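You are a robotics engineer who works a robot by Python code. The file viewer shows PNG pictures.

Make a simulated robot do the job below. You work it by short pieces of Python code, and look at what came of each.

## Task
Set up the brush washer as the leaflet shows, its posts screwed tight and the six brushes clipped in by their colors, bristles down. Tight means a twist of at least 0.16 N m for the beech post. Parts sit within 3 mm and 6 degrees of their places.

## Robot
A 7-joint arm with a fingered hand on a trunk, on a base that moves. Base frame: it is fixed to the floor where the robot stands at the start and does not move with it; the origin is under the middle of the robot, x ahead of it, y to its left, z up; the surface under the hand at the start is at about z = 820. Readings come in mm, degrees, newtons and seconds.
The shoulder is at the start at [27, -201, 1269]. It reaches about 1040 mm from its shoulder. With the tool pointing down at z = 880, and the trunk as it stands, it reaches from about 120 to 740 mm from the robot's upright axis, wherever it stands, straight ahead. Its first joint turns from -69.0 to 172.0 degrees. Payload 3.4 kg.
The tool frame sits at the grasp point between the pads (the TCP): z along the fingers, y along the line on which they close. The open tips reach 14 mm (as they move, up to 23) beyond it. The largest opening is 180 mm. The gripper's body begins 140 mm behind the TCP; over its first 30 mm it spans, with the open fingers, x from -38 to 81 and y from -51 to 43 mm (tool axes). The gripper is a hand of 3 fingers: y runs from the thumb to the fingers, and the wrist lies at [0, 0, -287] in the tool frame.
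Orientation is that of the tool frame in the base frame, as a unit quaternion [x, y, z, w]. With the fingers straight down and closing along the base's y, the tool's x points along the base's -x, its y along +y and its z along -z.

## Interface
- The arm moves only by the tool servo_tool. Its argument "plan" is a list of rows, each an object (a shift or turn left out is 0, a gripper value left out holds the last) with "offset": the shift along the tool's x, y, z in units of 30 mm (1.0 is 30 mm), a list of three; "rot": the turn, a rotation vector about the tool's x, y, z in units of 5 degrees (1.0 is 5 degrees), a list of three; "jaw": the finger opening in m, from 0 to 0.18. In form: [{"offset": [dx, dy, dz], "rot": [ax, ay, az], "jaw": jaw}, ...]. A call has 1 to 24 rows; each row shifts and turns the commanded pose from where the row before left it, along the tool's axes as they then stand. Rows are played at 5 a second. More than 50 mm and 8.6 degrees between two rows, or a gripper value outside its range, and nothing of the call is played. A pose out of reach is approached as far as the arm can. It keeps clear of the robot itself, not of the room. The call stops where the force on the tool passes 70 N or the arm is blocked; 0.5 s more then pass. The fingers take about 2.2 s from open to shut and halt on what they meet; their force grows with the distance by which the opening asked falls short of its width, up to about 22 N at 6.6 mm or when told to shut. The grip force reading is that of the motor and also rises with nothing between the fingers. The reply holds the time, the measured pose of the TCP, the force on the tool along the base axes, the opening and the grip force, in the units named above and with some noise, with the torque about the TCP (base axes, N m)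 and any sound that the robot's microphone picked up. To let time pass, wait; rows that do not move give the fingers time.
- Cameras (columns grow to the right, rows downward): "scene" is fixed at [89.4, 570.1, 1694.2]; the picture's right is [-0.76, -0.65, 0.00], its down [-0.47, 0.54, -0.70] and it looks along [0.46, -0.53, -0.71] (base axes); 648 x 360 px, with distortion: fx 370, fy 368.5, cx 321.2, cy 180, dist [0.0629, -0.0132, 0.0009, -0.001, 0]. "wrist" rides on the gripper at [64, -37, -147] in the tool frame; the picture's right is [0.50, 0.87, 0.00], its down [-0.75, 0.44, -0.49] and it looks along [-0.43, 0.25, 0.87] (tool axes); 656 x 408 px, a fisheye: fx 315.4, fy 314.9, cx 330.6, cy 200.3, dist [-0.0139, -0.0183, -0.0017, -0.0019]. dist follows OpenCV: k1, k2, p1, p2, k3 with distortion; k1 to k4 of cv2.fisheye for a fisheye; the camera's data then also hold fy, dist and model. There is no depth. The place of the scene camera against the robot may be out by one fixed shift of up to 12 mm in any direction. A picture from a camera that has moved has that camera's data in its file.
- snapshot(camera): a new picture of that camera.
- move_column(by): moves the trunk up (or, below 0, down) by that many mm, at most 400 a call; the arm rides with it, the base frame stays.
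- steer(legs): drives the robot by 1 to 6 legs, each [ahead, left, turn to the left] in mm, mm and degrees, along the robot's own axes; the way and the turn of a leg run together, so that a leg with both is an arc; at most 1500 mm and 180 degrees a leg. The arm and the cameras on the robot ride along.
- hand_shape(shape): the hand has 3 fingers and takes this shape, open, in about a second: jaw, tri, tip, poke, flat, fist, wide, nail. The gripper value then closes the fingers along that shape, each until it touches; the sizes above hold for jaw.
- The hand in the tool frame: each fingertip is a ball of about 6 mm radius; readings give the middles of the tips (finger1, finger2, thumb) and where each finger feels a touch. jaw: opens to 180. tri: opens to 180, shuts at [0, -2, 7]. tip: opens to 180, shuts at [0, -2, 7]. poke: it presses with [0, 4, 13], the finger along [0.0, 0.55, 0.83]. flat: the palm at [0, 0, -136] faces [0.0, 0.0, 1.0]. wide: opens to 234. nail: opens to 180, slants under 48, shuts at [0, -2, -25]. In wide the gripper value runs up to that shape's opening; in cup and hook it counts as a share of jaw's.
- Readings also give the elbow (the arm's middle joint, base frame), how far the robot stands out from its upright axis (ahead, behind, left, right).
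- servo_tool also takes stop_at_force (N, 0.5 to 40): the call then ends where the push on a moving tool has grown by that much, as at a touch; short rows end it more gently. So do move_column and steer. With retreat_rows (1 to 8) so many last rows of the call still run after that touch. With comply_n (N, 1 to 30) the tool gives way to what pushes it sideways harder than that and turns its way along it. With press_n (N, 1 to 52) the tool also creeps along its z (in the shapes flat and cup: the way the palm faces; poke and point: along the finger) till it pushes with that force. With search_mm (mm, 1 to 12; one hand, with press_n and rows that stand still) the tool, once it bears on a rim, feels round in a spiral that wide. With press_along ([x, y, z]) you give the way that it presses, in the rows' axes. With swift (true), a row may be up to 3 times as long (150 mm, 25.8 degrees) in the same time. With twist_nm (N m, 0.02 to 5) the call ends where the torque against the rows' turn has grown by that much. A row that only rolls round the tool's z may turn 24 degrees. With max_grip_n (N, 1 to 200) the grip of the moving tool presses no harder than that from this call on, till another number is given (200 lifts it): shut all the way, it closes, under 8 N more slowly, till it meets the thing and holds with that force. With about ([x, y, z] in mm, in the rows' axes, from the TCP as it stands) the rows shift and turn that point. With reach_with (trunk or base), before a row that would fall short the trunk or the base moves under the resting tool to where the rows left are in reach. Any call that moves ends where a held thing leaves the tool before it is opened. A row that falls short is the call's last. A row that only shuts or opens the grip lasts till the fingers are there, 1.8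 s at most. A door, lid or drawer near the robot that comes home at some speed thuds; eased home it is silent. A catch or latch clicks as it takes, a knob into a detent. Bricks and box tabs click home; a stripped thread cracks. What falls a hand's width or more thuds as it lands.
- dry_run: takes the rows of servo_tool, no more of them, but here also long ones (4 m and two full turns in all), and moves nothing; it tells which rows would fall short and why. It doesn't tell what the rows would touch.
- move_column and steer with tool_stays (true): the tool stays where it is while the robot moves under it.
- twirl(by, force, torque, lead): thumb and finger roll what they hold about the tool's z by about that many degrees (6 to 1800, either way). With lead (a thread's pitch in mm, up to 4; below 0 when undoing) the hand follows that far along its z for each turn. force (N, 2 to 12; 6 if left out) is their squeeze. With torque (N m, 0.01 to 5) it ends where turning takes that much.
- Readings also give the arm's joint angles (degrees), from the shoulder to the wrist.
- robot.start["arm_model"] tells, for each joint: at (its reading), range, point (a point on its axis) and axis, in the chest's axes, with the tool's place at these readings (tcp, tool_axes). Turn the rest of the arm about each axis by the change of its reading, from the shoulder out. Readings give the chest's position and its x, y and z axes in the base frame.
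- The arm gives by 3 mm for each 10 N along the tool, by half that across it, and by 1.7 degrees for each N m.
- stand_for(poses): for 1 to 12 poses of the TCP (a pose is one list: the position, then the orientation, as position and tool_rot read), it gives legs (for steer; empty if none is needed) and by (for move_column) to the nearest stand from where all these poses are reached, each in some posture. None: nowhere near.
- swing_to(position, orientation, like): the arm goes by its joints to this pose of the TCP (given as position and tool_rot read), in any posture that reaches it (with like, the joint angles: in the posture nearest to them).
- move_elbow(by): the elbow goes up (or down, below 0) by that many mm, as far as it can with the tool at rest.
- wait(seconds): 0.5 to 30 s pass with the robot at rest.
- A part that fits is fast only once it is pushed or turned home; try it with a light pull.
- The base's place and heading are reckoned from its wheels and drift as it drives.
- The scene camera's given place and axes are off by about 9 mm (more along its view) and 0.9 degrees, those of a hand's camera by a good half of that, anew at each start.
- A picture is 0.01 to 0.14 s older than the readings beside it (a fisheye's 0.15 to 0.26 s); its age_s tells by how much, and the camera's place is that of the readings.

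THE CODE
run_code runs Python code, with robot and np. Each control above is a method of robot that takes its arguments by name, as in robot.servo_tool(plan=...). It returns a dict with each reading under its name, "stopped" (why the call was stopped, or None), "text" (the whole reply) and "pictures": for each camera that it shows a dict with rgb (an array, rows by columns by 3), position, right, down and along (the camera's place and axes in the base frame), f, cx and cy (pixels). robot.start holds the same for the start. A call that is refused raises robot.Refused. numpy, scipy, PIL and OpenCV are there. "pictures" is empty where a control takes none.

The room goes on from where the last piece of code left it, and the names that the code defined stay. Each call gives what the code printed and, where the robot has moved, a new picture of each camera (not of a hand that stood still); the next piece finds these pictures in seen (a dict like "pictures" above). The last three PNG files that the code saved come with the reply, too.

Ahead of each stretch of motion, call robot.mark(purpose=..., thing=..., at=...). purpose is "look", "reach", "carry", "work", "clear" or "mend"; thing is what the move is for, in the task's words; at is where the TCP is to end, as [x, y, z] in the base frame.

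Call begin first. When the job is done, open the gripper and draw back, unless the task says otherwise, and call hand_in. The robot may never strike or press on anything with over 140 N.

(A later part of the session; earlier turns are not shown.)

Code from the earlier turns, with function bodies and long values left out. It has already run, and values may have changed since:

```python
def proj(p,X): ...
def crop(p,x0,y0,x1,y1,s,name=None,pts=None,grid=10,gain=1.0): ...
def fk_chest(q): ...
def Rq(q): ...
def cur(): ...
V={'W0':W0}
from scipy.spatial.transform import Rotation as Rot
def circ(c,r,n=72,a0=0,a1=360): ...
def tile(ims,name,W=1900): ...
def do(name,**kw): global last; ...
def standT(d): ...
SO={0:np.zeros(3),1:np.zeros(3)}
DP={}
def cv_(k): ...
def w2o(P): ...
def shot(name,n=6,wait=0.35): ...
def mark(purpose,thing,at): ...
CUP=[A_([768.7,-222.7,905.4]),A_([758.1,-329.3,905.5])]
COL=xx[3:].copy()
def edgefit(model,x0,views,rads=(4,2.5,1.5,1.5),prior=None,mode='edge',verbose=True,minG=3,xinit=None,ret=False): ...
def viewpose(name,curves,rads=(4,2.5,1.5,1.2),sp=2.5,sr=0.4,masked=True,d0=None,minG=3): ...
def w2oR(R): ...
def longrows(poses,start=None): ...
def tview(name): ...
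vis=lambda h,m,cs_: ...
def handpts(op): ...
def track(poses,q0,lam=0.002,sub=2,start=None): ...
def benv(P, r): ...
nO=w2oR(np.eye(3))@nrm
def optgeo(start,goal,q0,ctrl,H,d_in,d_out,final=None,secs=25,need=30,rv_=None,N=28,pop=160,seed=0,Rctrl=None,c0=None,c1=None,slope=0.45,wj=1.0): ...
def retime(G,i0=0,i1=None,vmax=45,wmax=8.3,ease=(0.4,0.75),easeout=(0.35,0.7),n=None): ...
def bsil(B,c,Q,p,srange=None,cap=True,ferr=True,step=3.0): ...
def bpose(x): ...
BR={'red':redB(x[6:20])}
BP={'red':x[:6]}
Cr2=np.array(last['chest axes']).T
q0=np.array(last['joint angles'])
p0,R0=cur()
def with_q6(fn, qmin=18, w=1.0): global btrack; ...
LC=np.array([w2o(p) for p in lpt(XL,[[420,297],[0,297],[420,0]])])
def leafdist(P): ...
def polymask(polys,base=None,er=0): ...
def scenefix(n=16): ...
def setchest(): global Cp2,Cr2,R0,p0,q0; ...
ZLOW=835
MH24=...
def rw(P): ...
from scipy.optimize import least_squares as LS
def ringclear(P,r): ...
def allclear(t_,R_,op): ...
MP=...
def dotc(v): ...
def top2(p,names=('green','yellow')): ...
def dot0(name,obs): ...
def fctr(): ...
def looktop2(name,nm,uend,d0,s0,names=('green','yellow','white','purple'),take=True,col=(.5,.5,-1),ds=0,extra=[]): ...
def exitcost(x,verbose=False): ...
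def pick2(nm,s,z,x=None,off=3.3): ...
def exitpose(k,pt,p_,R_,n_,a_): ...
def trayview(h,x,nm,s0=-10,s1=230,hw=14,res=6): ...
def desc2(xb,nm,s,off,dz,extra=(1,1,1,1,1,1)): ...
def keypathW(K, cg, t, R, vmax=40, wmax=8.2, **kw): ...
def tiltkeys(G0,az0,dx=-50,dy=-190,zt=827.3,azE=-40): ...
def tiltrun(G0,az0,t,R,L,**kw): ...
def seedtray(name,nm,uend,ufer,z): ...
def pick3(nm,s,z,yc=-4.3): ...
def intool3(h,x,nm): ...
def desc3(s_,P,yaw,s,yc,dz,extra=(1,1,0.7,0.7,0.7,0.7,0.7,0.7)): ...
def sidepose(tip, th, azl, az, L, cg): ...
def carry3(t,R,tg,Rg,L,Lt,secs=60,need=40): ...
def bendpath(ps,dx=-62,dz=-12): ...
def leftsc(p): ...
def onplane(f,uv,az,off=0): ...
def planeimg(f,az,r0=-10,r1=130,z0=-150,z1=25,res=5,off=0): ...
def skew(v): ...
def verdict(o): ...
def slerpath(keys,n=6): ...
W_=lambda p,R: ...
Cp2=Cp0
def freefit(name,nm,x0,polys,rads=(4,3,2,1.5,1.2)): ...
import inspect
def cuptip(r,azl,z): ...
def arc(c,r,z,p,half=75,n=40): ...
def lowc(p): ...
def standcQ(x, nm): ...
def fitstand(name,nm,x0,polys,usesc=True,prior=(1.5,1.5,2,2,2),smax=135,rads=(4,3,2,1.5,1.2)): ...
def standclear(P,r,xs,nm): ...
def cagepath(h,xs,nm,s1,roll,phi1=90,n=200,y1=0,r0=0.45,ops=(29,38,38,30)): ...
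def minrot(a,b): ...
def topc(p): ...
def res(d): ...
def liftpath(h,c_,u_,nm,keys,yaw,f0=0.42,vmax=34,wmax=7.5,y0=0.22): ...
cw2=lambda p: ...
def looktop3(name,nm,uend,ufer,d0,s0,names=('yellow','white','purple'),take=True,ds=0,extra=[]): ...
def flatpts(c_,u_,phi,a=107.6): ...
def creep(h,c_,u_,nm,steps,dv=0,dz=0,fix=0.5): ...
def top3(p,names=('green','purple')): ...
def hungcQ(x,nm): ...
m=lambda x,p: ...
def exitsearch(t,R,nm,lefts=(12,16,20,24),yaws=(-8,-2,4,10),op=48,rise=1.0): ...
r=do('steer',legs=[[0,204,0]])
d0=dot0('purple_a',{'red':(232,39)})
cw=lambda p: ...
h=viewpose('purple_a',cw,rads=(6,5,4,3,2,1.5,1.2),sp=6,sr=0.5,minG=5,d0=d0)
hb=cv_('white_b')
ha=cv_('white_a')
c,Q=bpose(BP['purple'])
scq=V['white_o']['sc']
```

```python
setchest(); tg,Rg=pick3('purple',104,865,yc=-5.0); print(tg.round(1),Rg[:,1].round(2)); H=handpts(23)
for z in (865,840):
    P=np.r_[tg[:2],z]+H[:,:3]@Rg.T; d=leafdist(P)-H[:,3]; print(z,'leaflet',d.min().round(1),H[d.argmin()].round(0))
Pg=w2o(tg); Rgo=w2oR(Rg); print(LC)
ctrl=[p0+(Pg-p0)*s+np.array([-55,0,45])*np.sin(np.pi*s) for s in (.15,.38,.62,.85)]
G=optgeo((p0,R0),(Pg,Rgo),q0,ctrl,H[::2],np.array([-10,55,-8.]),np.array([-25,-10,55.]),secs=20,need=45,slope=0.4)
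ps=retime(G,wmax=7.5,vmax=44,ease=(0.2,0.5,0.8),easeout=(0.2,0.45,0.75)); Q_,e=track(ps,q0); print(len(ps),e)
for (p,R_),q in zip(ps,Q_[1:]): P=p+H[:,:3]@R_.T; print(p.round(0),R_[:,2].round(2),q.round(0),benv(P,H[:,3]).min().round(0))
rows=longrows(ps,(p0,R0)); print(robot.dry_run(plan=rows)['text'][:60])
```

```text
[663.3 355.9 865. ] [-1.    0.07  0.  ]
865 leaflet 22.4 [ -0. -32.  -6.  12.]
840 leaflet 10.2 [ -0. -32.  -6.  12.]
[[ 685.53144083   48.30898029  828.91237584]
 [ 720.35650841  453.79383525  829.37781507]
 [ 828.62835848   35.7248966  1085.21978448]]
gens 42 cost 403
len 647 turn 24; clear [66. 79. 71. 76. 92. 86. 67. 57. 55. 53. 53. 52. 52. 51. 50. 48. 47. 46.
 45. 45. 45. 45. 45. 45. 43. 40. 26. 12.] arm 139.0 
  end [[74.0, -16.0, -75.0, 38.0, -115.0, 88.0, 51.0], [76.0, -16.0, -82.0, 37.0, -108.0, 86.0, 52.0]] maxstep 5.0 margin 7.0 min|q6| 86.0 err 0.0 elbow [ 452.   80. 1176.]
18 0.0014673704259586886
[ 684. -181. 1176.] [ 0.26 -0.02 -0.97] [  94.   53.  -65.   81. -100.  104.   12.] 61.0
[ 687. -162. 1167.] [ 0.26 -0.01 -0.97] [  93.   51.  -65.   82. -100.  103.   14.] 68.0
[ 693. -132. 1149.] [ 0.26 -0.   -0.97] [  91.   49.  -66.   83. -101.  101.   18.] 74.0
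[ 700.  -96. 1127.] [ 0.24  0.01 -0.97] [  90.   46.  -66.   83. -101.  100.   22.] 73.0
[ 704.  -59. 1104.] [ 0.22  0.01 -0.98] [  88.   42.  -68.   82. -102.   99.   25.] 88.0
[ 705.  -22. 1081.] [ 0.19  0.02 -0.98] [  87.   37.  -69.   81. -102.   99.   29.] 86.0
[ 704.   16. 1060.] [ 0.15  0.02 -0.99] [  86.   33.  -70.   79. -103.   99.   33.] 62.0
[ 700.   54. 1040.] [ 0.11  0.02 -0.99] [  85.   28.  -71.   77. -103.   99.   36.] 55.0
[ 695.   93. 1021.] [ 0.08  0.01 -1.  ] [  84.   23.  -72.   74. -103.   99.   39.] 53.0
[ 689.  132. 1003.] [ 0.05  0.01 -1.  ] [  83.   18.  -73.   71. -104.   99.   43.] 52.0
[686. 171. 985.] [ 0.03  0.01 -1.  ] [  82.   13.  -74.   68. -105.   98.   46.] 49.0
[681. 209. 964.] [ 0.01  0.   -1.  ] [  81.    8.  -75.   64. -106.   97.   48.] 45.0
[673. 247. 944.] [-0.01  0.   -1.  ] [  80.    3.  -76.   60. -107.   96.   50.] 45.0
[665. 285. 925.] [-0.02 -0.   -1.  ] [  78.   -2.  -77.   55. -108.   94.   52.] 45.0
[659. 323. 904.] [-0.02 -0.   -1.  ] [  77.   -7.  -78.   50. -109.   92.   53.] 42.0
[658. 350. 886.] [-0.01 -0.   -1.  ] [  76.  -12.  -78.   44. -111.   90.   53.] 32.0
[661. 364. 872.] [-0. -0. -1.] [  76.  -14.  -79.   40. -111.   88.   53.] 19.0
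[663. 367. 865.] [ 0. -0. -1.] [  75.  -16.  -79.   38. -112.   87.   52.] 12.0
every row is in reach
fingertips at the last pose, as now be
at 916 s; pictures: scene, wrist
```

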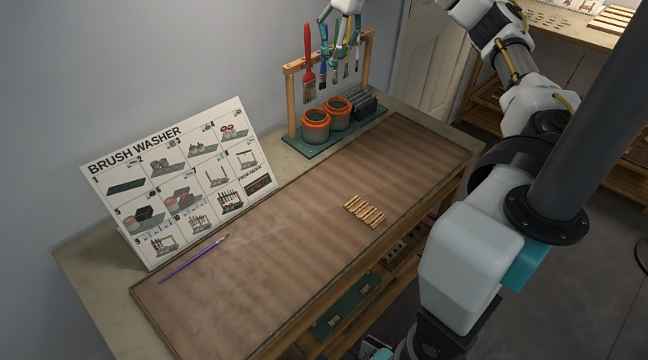

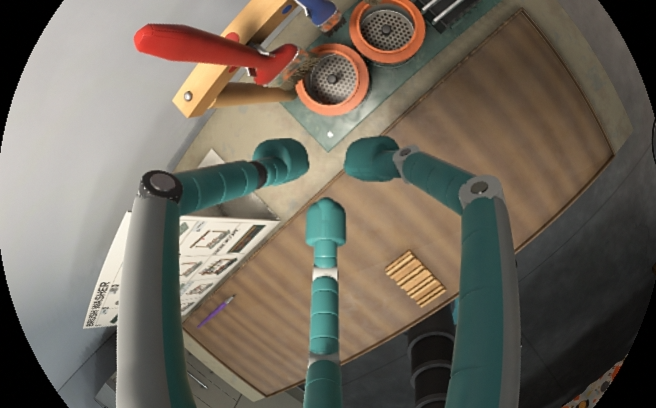

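```python
mark('reach','purple brush',Pg); r=do('servo_tool',plan=rows); print([l for l in r['text'].split('\n') if 'heard' in l or 'leant' in l])
h=shot('purple_b',14,wait=0.4); tile([crop(h,150,0,520,340,3.8,grid=20,gain=1.3,pts=np.vstack([proj(h,c) for c in bsil(BR['purple'],*bpose(BP['purple']),h)]))],'a.png')
```

```text
t 919.7 stopped: None | pos [665.1, 368.5, 863.2] z [-0.004  0.004 -1.   ] y [-0.998  0.065  0.004] F [0.0, 0.5, 0.1] T [-0.02, 0.0, 0.03] open 22.2 gf 0.1
   q [76.7, -15.2, -79.7, 39.3, -109.9, 87.7, 53.0] tips [[15.1, 9.2, 7.2], [-15.6, 8.8, 6.6], [0.1, -18.1, 8.2]]
    {"joints allow a turn about the tool's z of": [120.0, -220.0]}
[]
at 920 s; pictures: scene, wrist, a.png
```

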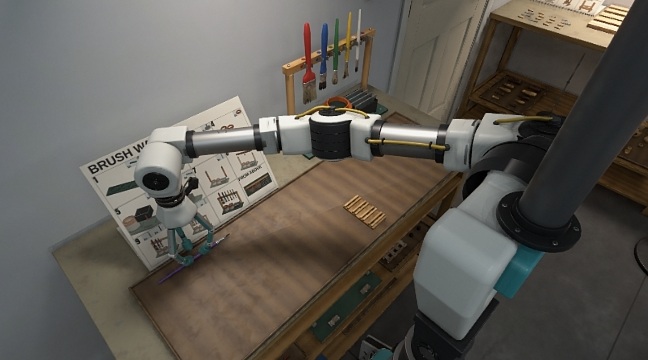

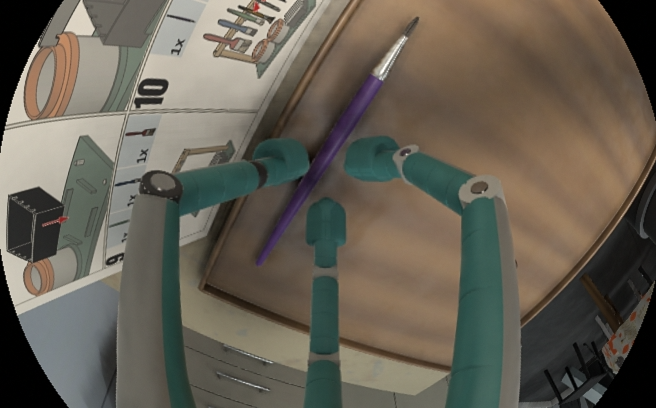

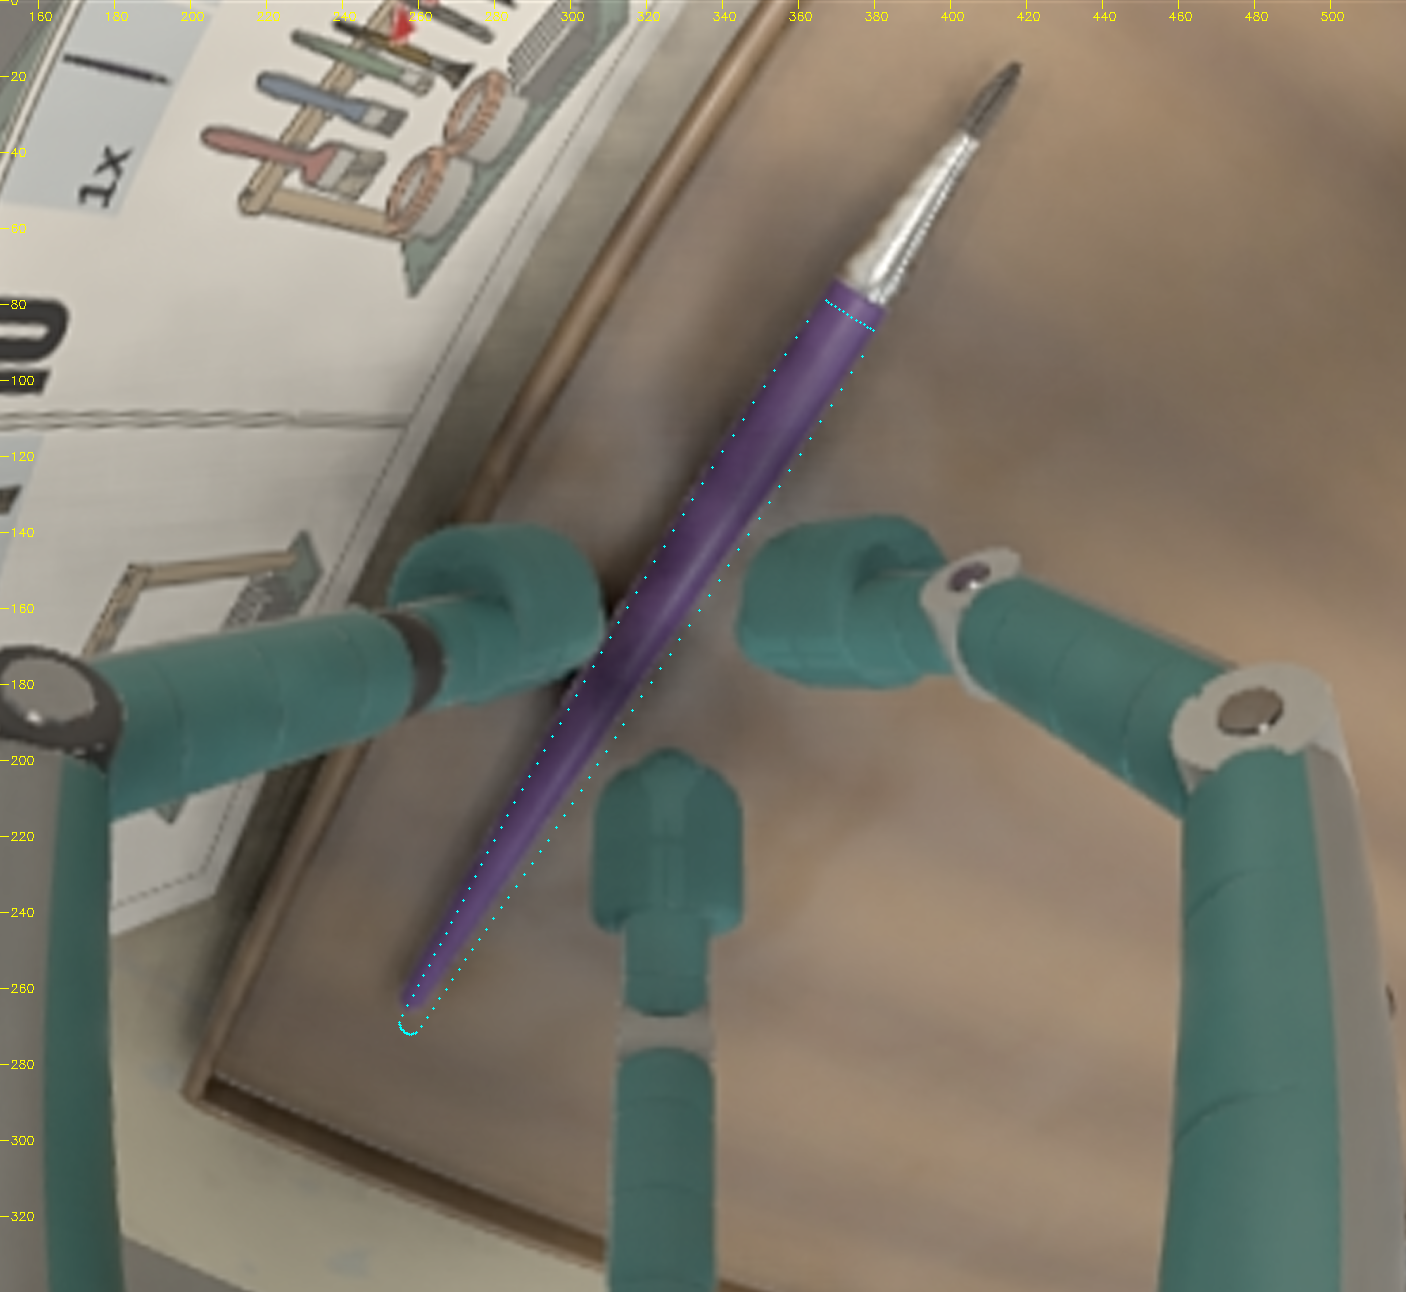

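```python
x0=seedtray('purple_b','purple',(257.5,263),(376,78),833.3); x0[4]=0.2
h,xp,pts=freefit('purple_b','purple',x0,MH24); s_,P_,yw=intool3(h,xp,'purple')
tv=trayview(h,xp,'purple',hw=45,res=6)
tile([tv,crop(h,230,0,440,290,2.6,grid=20,gain=1.3,pts=pts)],'a.png')
```

```text
seed length 155.9
[668.61 351.27 830.19 265.46   0.2 ] n 162 med 0.3
at x=0: s 100.2 y -3.5 z 33.2 yaw 0.7
at 920 s; pictures: a.png
```

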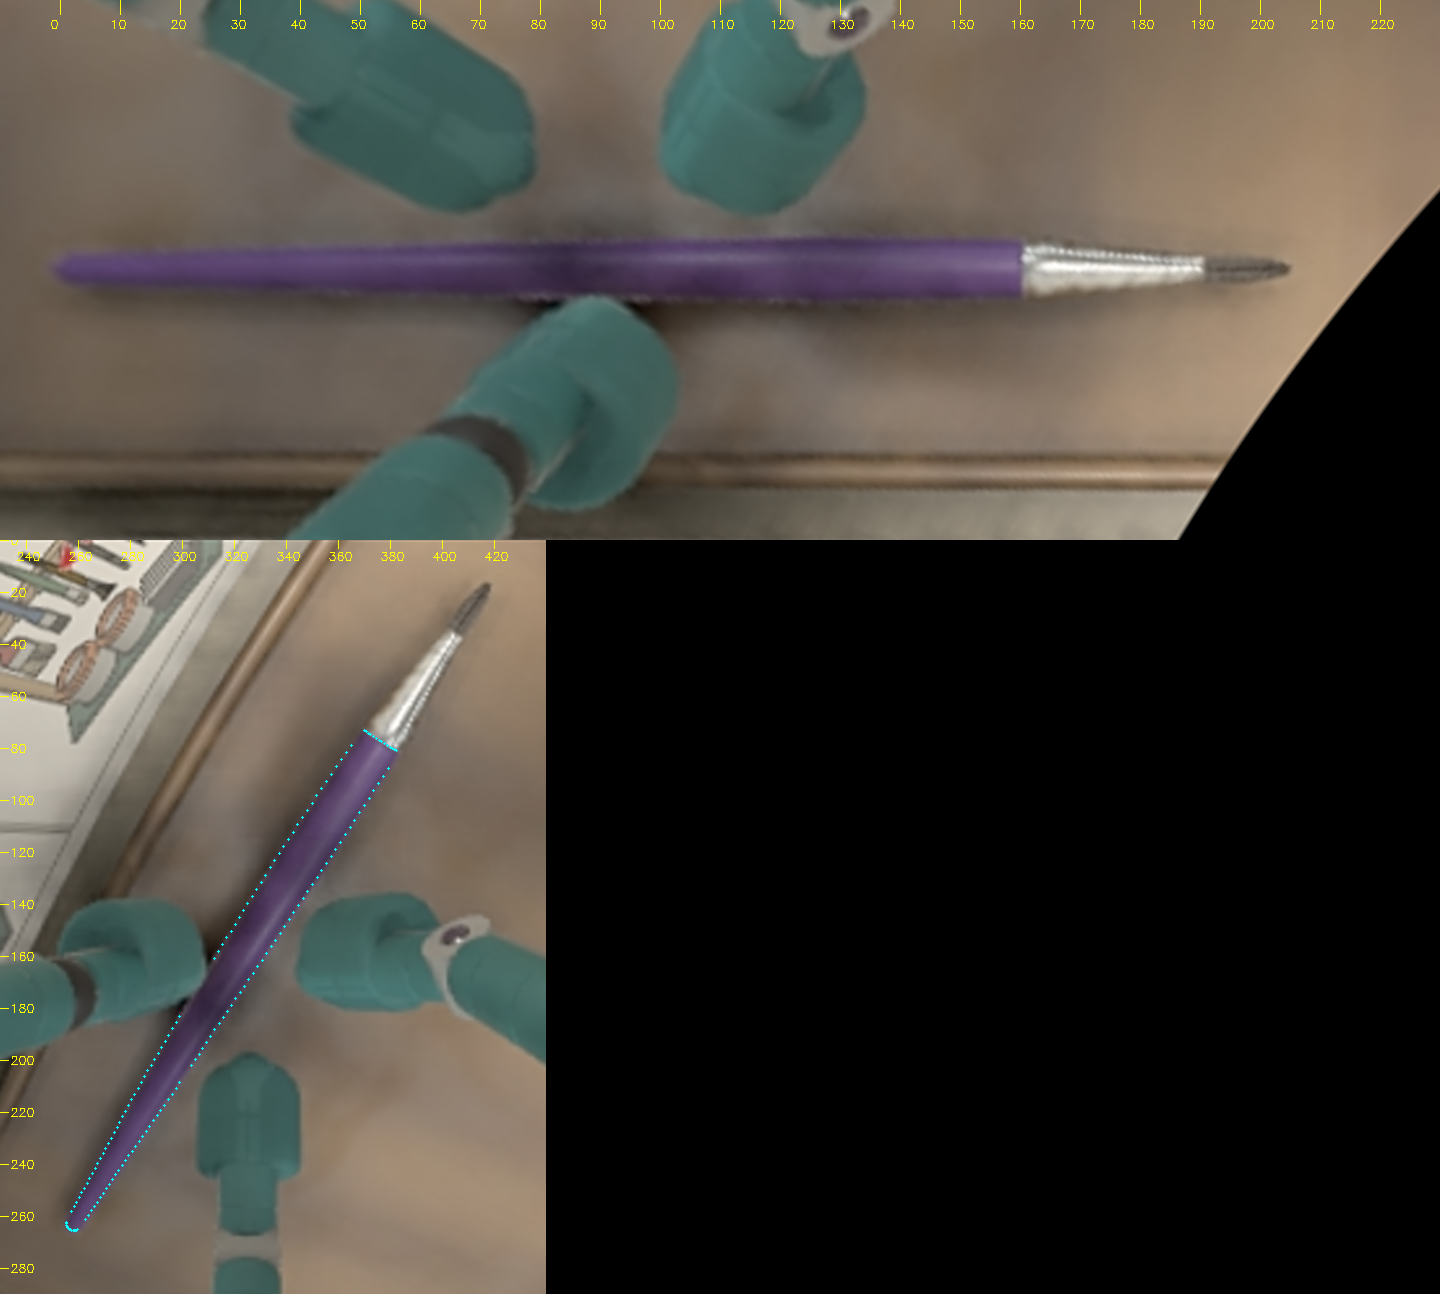

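```python
BP['purple']=xp.copy(); rows=desc3(s_,P_,yw,104,-4.6,22.0)
mark('reach','purple brush',cur()[0]+[-1,-4,-25]); r=do('servo_tool',plan=rows,stop_at_force=2.5)
h=shot('purple_c',12,wait=0.3); h,x2_,pts=freefit('purple_c','purple',xp,MH24); s_,P_,yw=intool3(h,x2_,'purple')
tile([crop(h,220,0,450,310,3.8,grid=20,gain=1.3,pts=pts)],'a.png')
```

```text
t 922.7 stopped: stopped in row 12: the force on the tool changed by as much as was asked; the commanded pose now lies on the row's line, as far along as the tool got | pos [661.0, 363.1, 838.9] z [-0.004  0.002 -1.   ] y [-0.997  0.075  0.004] F [-0.9, 0.9, 0.3] T [0.02, 0.0, -0.01] open 22.8 gf 0.1
   q [74.7, -14.3, -80.7, 40.1, -110.6, 85.9, 53.7] tips [[15.9, 8.6, 7.2], [-15.6, 8.8, 6.6], [0.1, -18.3, 6.1]]
    {"joints allow a turn about the tool's z of": [120.0, -220.0], 'stopped in row 12': "the force on the tool changed by as much as was asked; the commanded pose now lies on the row's line, as far along as the tool got"}
[667.64 351.16 831.19 266.92   0.8 ] n 122 med 0.4
at x=0: s 104.6 y -7.0 z 10.0 yaw -1.2
at 923 s; pictures: scene, wrist, a.png
```

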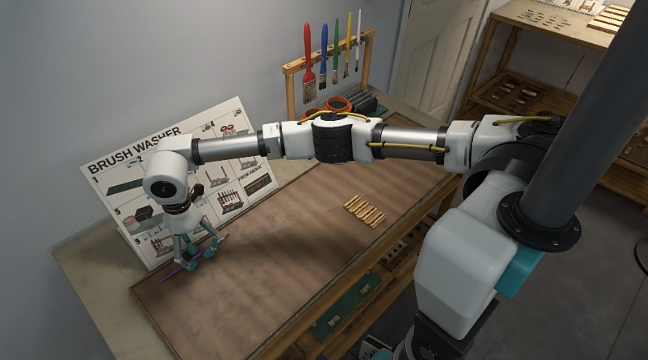

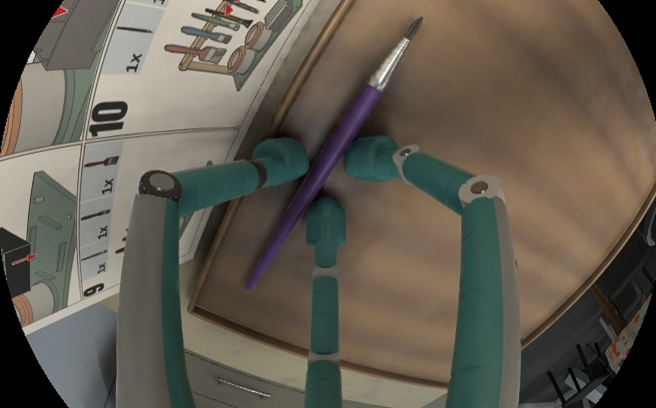

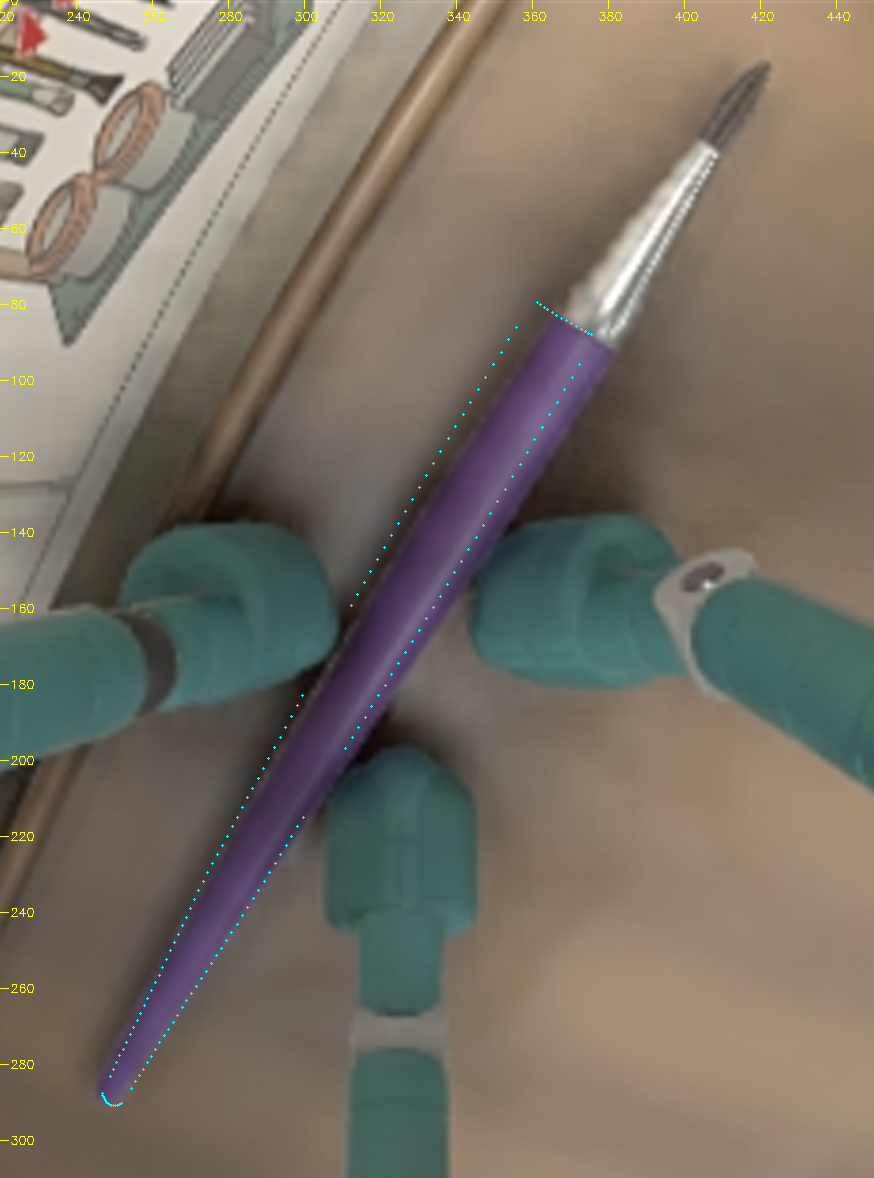

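```python
x0=seedtray('purple_c','purple',(249.5,287),(373.5,87.5),831.5); x0[4]=0.2
h,x2_,pts=freefit('purple_c','purple',x0,MH24,rads=(3,2,1.5,1.2)); s_,P_,yw=intool3(h,x2_,'purple')
for k in ('white_m','white_n'):
    f=tview(k); print(k,V[k]['rd']['position'],V[k]['rd']['fingertips'],V[k]['rd'].get('touch'))
tile([crop(h,220,0,450,310,3.8,grid=20,gain=1.3,pts=pts)],'a.png')
```

```text
seed length 158.5
[666.82 350.74 834.95 265.36  -1.33] n 140 med 0.25
at x=0: s 104.1 y -6.2 z 6.3 yaw 0.3
white_m [737.6, -79.5, 838.2] [[16.1, 8.0, 6.3], [-15.7, 9.3, 7.1], [0.3, -17.8, 7.2]] None
white_n [737.7, -79.7, 838.3] [[12.3, 8.4, 6.9], [-11.3, 6.6, 5.6], [0.3, -14.3, 7.2]] [[12.8, 1.7, 7.2], [-11.6, 2.5, 7.1], [0.7, -9.2, 6.9]]
at 923 s; pictures: a.png
```

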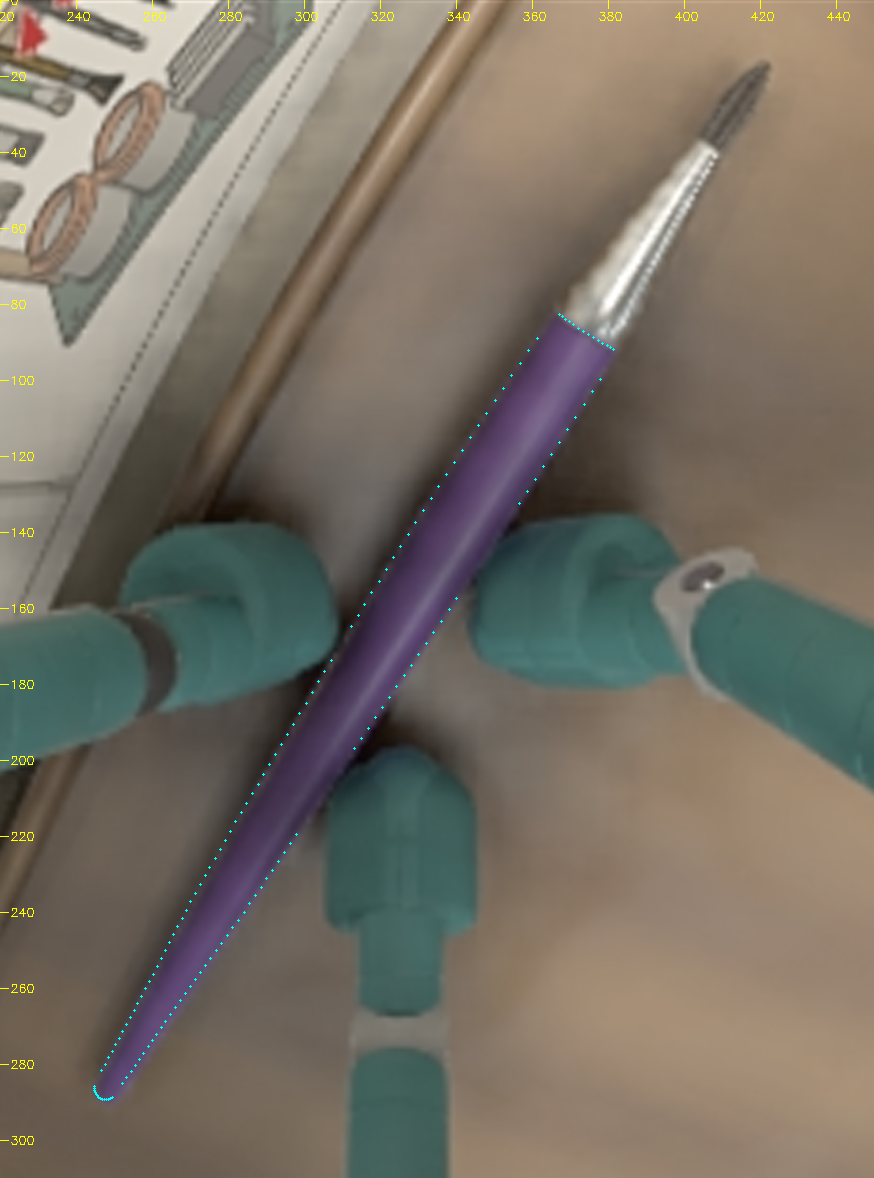

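```python
mark('reach','purple brush',cur()[0]+[0.6,0,-0.7])
r=do('servo_tool',plan=[{'offset':[0,-0.6/30,0.4/30],'jaw':0.019},{'offset':[0,0,0.3/30]},{'jaw':0.010},{}],max_grip_n=2.2)
h=shot('purple_d',10,wait=0.2); h,x3_,pts=freefit('purple_d','purple',x2_+[-1.5,0,-1,0,1,0],MP,rads=(3,2,1.5,1.2)); s_,P_,yw=intool3(h,x3_,'purple')
tile([crop(h,220,0,450,310,3.8,grid=20,gain=1.3,pts=pts)],'a.png')
```

```text
t 924.7 stopped: None | pos [662.0, 363.0, 839.9] z [-0.004  0.002 -1.   ] y [-0.997  0.075  0.004] F [0.8, 0.0, 1.4] T [0.03, -0.02, 0.04] open 13.5 gf 2.3
   q [74.7, -14.4, -80.7, 39.7, -110.6, 85.8, 53.4] tips [[10.0, 6.8, 7.7], [-10.1, 6.4, 6.8], [-0.2, -13.5, 7.0]]
    {'mean force': [0.58, 0.1, 0.49], 'touch': [[9.9, 1.3, 6.1], [-9.8, 1.1, 8.0], [-0.7, -11.0, 10.5]], "joints allow a turn about the tool's z of": [120.0, -220.0]}
[664.77 350.6  831.79 264.51  -0.97] n 98 med 0.37
at x=0: s 104.7 y -1.1 z 6.8 yaw 1.2
at 925 s; pictures: scene, wrist, a.png
```

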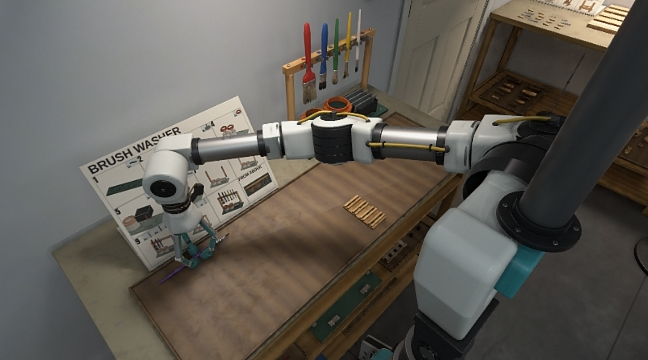

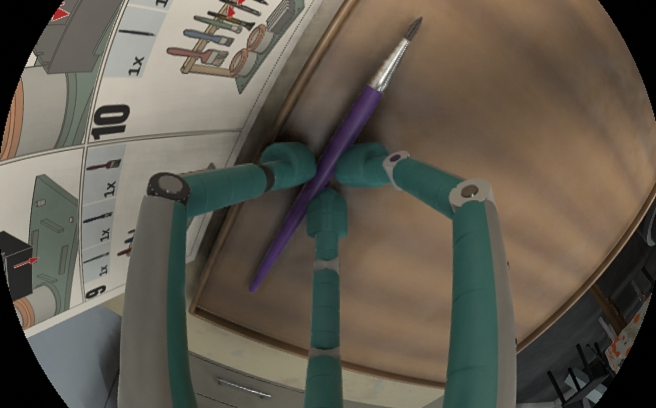

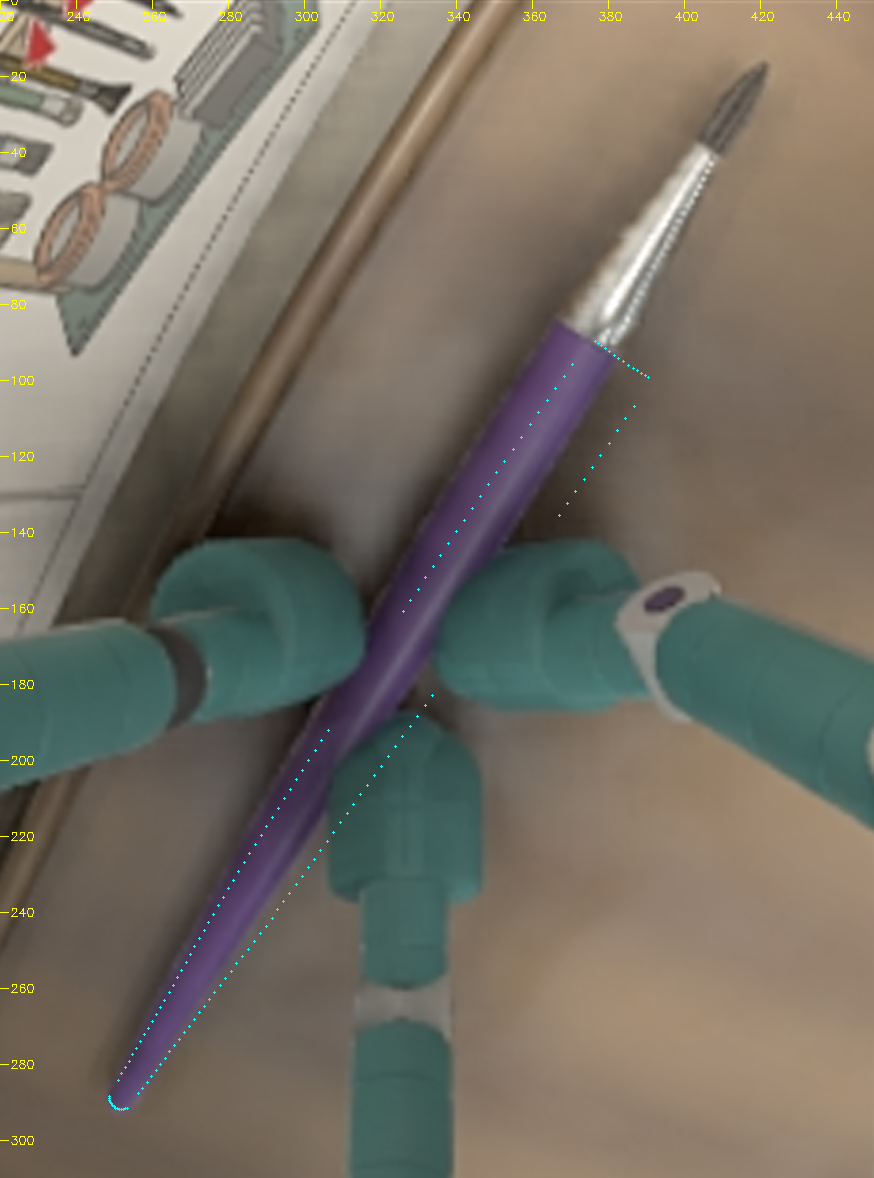

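```python
def handfit(name,nm,uend,ufer,polys=None,z0=7,rads=(2.5,2,1.5,1.2)):
    f=tview(name); f['mask']=polymask(polys or MP); a=BR[nm]['a']; sf=BR[nm]['f'][0][0]
    def cQ(x):
        u=np.array([1,x[3],x[4]]); u/=np.linalg.norm(u); y=np.cross([0,0,-1.],-u); y/=np.linalg.norm(y); return np.array([0,x[1],x[2]])+u*(a-x[0]),np.stack([-u,y,np.cross(-u,y)],1),u
    def res(x):
        c,Q,u=cQ(x); return np.r_[(proj(f,np.array([c+u*(1.5-a),c+u*(sf-a)-[0,0,2.5]]))-[uend,ufer]).ravel(),x[4]*30]
    x=LS(res,[104,-4,z0,0,0]).x; m=lambda x,p:bsil(BR[nm],*cQ(x)[:2],p,srange=(5,sf-3),step=2)
    x=edgefit(m,x,[f],rads=rads,prior=[3,2,3,.03,.02],minG=5,verbose=False); print('pinch s %.1f y %.1f z %.1f yaw %.1f pitch %.1f'%(*x[:3],*np.degrees(x[3:]))); return x,f,vis(f,f['mask'],m(x,f))
xh,f,pts=handfit('purple_d','purple',(252,288.5),(373.5,88.5)); xh0,_,_=handfit('purple_c','purple',(249.5,287),(373.5,87.5),MH24)
print('white, for comparison'); handfit('white_n','white',(248,292),(375,92)); handfit('white_p','white',(247.5,291),(375,92))
tile([crop(f,220,0,450,310,3.8,grid=20,gain=1.3,pts=pts),crop(tview('white_n'),220,0,450,310,3.8,grid=20,gain=1.3)],'a.png')
```

```text
pinch s 104.6 y -4.8 z 6.5 yaw -0.6 pitch -1.3
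pinch s 104.0 y -6.4 z 5.5 yaw 0.2 pitch -1.8
white, for comparison
pinch s 107.6 y -4.3 z 5.8 yaw 0.1 pitch -0.0
pinch s 107.9 y -4.7 z 5.7 yaw 0.4 pitch -0.7
at 925 s; pictures: a.png
```

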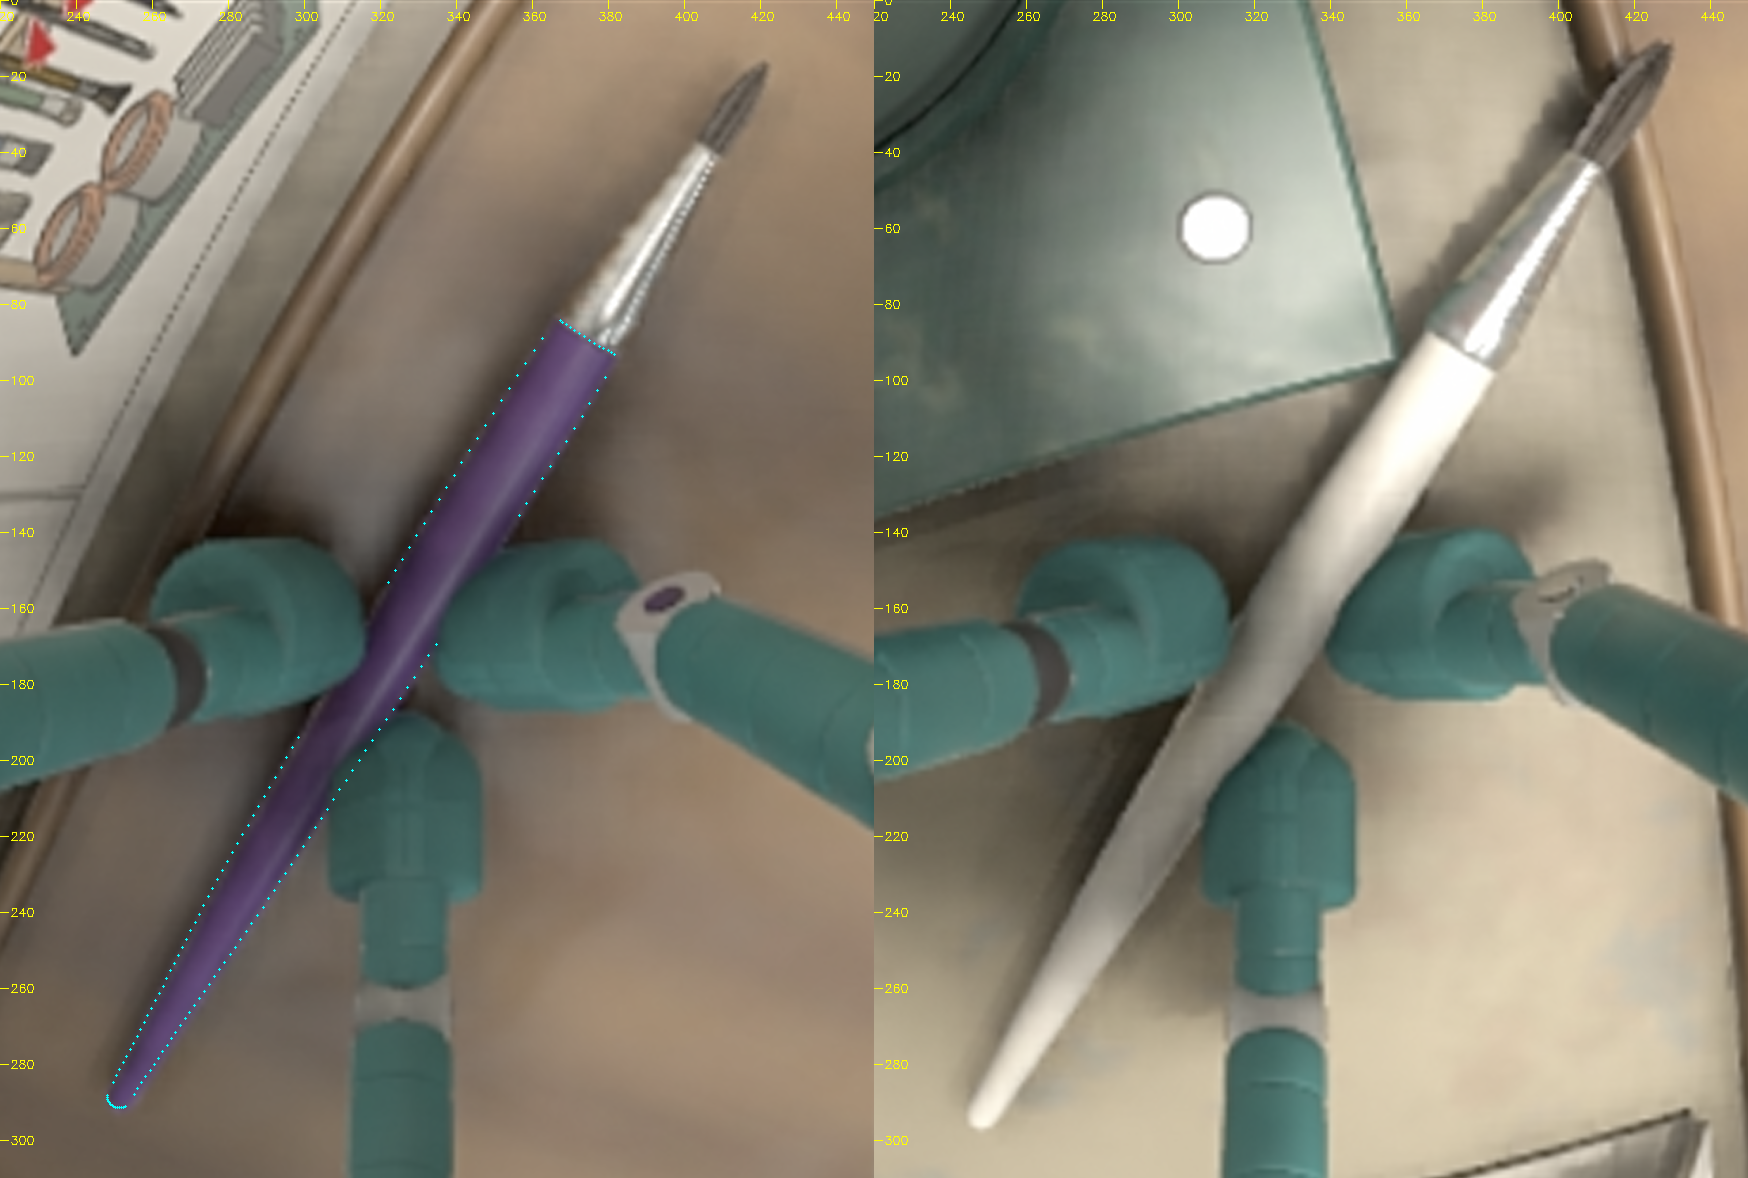

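```python
setchest(); cg=np.array([0,-3.8,6.6]); LW=205.3-104.6
def forearm(q):
    p_,R_,pts,axs=fk_chest(np.array(q,float)); pts=pts@Cr2.T+Cp2; axs=axs@Cr2.T
    s=np.linalg.lstsq(np.stack([axs[4],-axs[5]],1),pts[5]-pts[4],rcond=None)[0]; return pts[3],pts[4],pts[4]+axs[4]*s[0],pts[5]
print('white',[p.round(0) for p in forearm(V['white_q']['rd']['joint angles'])])
qref=np.array(V['white_o']['rd']['joint angles'])
for az in (33,42):
  for azl in (20,30,40,50):
    tgh,Rgh=sidepose(cuptip(24,azl,938),7,azl,az,LW,cg); tg,Rg=sidepose(cuptip(16,azl,855),11.3,azl,az,LW,cg)
    st=(np.array(V['white_o']['rd']['position']),Rq(V['white_o']['rd']['tool_rot']))
    Q_,e=track([(w2o(tgh),w2oR(Rgh)),(w2o(tg),w2oR(Rg))],qref,start=st,sub=6); H=handpts(11); P=tg+H[:,:3]@Rg.T
    xs_=np.r_[rw(cuptip(16,azl,852)),np.degrees(np.arctan(np.tan(np.radians(11.6))*np.array([np.cos(np.radians(azl)),np.sin(np.radians(azl))])))]
    G=cagepath({'T':(tg-Rg[:,0]*12,Rg)},xs_,'purple',78,0); out=[]
    for roll in (0,15):
        G=cagepath({'T':(tg-Rg[:,0]*12,Rg)},xs_,'purple',78,roll); Rk=G[1][-1]@Rot.from_rotvec([np.radians(10),0,0]).as_matrix(); out.append([float(v) for v in allclear(G[0][-1],Rk,30).values()][:3])
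    print(az,azl,'pitch %.1f'%np.degrees(np.arcsin(Rg[2,2])),'ring %.1f'%ringclear(P,H[:,3]).min(),'forearm end',forearm(Q_[-1])[2].round(0),Q_[-1].round(0),out)
```

```text
white [array([ 187., -251.,  966.]), array([ 269., -318.,  914.]), array([ 474., -434.,  858.]), array([ 479., -454.,  921.])]
33 20 pitch 5.9 ring 0.9 forearm end [ 475. -439.  860.] [ 16.  34.   8.  53. -46.  66. -27.] [[30.2, 33.8, 22.0], [38.6, 25.9, 14.6]]
33 30 pitch 4.2 ring 0.8 forearm end [ 477. -437.  868.] [ 15.  35.   7.  55. -47.  64. -26.] [[27.2, 29.5, 17.4], [34.1, 22.2, 10.8]]
33 40 pitch 2.3 ring 0.6 forearm end [ 480. -435.  877.] [ 15.  35.   6.  56. -49.  62. -25.] [[23.2, 24.3, 12.4], [26.5, 17.8, 6.7]]
33 50 pitch 0.3 ring 0.1 forearm end [ 484. -434.  887.] [ 15.  36.   5.  58. -50.  61. -23.] [[18.2, 17.9, 7.5], [18.4, 13.5, 3.0]]
42 20 pitch 4.3 ring 0.9 forearm end [ 496. -477.  868.] [ 26.  38.  -1.  37. -45.  79. -30.] [[35.5, 28.6, 17.4], [36.9, 22.6, 11.3]]
42 30 pitch 2.4 ring 0.7 forearm end [ 499. -475.  877.] [ 25.  38.  -1.  40. -46.  77. -29.] [[32.7, 24.8, 13.1], [29.1, 19.2, 7.9]]
42 40 pitch 0.5 ring 0.2 forearm end [ 503. -473.  887.] [ 25.  39.  -1.  43. -48.  75. -27.] [[28.8, 19.9, 8.8], [20.5, 15.6, 5.2]]
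42 50 pitch -1.5 ring -0.8 forearm end [ 507. -472.  897.] [ 25.  40.  -2.  44. -49.  73. -25.] [[21.8, 14.5, 3.9], [10.9, 12.1, 4.5]]
at 925 s; pictures: none, as the robot has not moved
```

```python
h=cv_('purple_d'); t,R=h['T']; AZL=32; AZ=35
tgh,Rgh=sidepose(cuptip(25,AZL,946),7,AZL,AZ,LW,cg); tg2,Rg2=sidepose(cuptip(20.5,AZL,912),9,AZL,AZ,LW,cg)
Pg=w2o(tgh); Rgo=w2oR(Rgh); H=np.vstack([handpts(14)[::2],[np.r_[cg+[x,0,0],6] for x in np.linspace(-105,LW,9)]])
ctrl=[p0+(Pg-p0)*s+np.array([-75,0,20])*np.sin(np.pi*s) for s in (.15,.38,.62,.85)]
G=with_q6(lambda:optgeo((p0,R0),(Pg,Rgo),q0,ctrl,H,np.array([-10,0,50.]),-nO*25+[0,10,28],final=lambda Q:np.maximum(0,30-Q[:,5])**2+0.05*((Q-qref)**2).sum(1),secs=70,need=42,slope=0.5),qmin=22)
P2,R2=w2o(tg2),w2oR(Rg2); ext=slerpath([(G[0][-1],G[1][-1]),(P2,R2)],20); G2=(np.vstack([G[0],[p for p,_ in ext]]),np.concatenate([G[1],[r_ for _,r_ in ext]]))
for vm,wm in ((42,7.6),(45,8),(47,8.4)):
    ps=retime(G2,wmax=wm,vmax=vm,ease=(0.15,0.4,0.75),easeout=(0.15,0.35,0.6,0.85))
    if len(ps)<=24: break
Q_,e=track(ps,q0); print(len(ps),'rows',e,vm)
for (p,R_),q in zip(ps,Q_[1:]): print(p.round(0),R_[:,2].round(2),'tip',(p+R_@(cg+[LW,0,0])).round(0),'tail',(p+R_@(cg+[-106,0,0])).round(0),q.round(0),'fa',forearm(q)[2][2].round(0),benv(p+H[:,:3]@R_.T,H[:,3]).min().round(0))
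rows=longrows(ps[:24],(p0,R0)); print(robot.dry_run(plan=rows)['text'][:30])
```

```text
gens 134 cost 580
len 741 turn 113; clear [-1. 12. 20. 27. 35. 40. 42. 43. 43. 43. 43. 42. 42. 42. 44. 49. 57. 43.
 42. 44. 42. 43. 43. 42. 36. 31. 23. 15.] arm 90.0 
  end [[14.0, 43.0, 6.0, 67.0, -47.0, 59.0, -9.0], [13.0, 49.0, -3.0, 68.0, -35.0, 54.0, -15.0]] maxstep 4.0 margin 9.0 min|q6| 53.0 err 0.0 elbow [ 172. -295. 1000.]
23 rows 0.0013928546293964044 42
[661. 362. 846.] [-0.01  0.01 -1.  ] tip [657. 261. 839.] tail [673. 468. 840.] [  75.  -13.  -80.   41. -110.   86.   54.] fa 1133.0 -8.0
[660. 355. 860.] [-0.02  0.05 -1.  ] tip [655. 255. 849.] tail [672. 460. 858.] [  75.  -10.  -79.   45. -108.   87.   54.] fa 1144.0 6.0
[660. 337. 881.] [-0.05  0.13 -0.99] tip [653. 238. 861.] tail [673. 442. 888.] [  75.   -4.  -76.   52. -105.   87.   54.] fa 1157.0 20.0
[661. 309. 905.] [-0.08  0.25 -0.96] tip [653. 214. 874.] tail [676. 413. 924.] [  73.    3.  -72.   58. -101.   87.   53.] fa 1167.0 33.0
[664. 278. 929.] [-0.09  0.36 -0.93] tip [654. 187. 887.] tail [682. 379. 959.] [ 71.  11. -68.  64. -97.  86.  51.] fa 1173.0 41.0
[670. 245. 950.] [-0.07  0.47 -0.88] tip [657. 160. 898.] tail [691. 341. 991.] [ 69.  17. -63.  69. -93.  84.  49.] fa 1176.0 43.0
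[678. 211. 968.] [-0.03  0.56 -0.83] tip [663. 131. 907.] tail [ 701.  300. 1020.] [ 66.  24. -59.  73. -90.  81.  47.] fa 1175.0 43.0
[686. 175. 984.] [ 0.03  0.64 -0.77] tip [670. 103. 915.] tail [ 711.  258. 1045.] [ 63.  29. -55.  76. -87.  78.  44.] fa 1170.0 43.0
[694. 138. 998.] [ 0.1  0.7 -0.7] tip [677.  74. 922.] tail [ 720.  214. 1068.] [ 59.  35. -51.  79. -83.  75.  40.] fa 1161.0 42.0
[ 701.  101. 1011.] [ 0.17  0.76 -0.63] tip [685.  44. 929.] tail [ 728.  169. 1088.] [ 55.  39. -46.  80. -79.  72.  36.] fa 1149.0 42.0
[ 707.   63. 1023.] [ 0.24  0.79 -0.56] tip [693.  14. 936.] tail [ 733.  122. 1107.] [ 50.  43. -42.  81. -75.  69.  32.] fa 1136.0 44.0
[ 712.   24. 1034.] [ 0.31  0.82 -0.49] tip [699. -18. 943.] tail [ 737.   76. 1124.] [ 45.  46. -37.  81. -70.  66.  27.] fa 1122.0 47.0
[ 715.  -16. 1045.] [ 0.38  0.83 -0.42] tip [705. -51. 951.] tail [ 738.   28. 1139.] [ 40.  49. -32.  81. -65.  64.  22.] fa 1109.0 58.0
[ 716.  -57. 1055.] [ 0.45  0.83 -0.35] tip [709. -85. 958.] tail [ 736.  -19. 1152.] [ 35.  51. -27.  81. -61.  62.  18.] fa 1096.0 42.0
[ 715.  -97. 1064.] [ 0.51  0.81 -0.28] tip [ 712. -121.  965.] tail [ 733.  -65. 1163.] [ 30.  52. -22.  80. -56.  61.  13.] fa 1084.0 42.0
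[ 713. -138. 1070.] [ 0.57  0.79 -0.22] tip [ 713. -158.  971.] tail [ 727. -111. 1172.] [ 25.  53. -16.  79. -52.  60.   8.] fa 1071.0 40.0
[ 710. -180. 1074.] [ 0.64  0.75 -0.16] tip [ 714. -196.  975.] tail [ 721. -157. 1178.] [ 20.  54. -11.  78. -49.  59.   4.] fa 1057.0 44.0
[ 708. -221. 1074.] [ 0.7   0.71 -0.1 ] tip [ 716. -234.  974.] tail [ 714. -202. 1179.] [ 16.  53.  -5.  77. -46.  58.  -0.] fa 1038.0 43.0
[ 709. -260. 1067.] [ 0.77  0.64 -0.04] tip [ 722. -271.  968.] tail [ 711. -246. 1172.] [ 12.  50.  -0.  74. -44.  56.  -5.] fa 1011.0 36.0
[ 717. -290. 1053.] [0.81 0.59 0.03] tip [ 733. -297.  953.] tail [ 715. -280. 1158.] [ 12.  46.   2.  70. -42.  56. -10.] fa 979.0 22.0
[ 723. -296. 1032.] [0.82 0.57 0.04] tip [ 741. -304.  933.] tail [ 719. -287. 1137.] [ 14.  44.   2.  66. -42.  58. -14.] fa 954.0 2.0
[ 723. -297. 1017.] [0.82 0.57 0.05] tip [ 743. -305.  918.] tail [ 718. -286. 1123.] [ 14.  43.   2.  64. -42.  59. -17.] fa 938.0 -13.0
[ 723. -297. 1011.] [0.82 0.57 0.05] tip [ 743. -306.  912.] tail [ 718. -286. 1116.] [ 14.  42.   1.  63. -42.  59. -18.] fa 932.0 -19.0
every row is in reach
fingerti
at 925 s; pictures: scene, wrist
```

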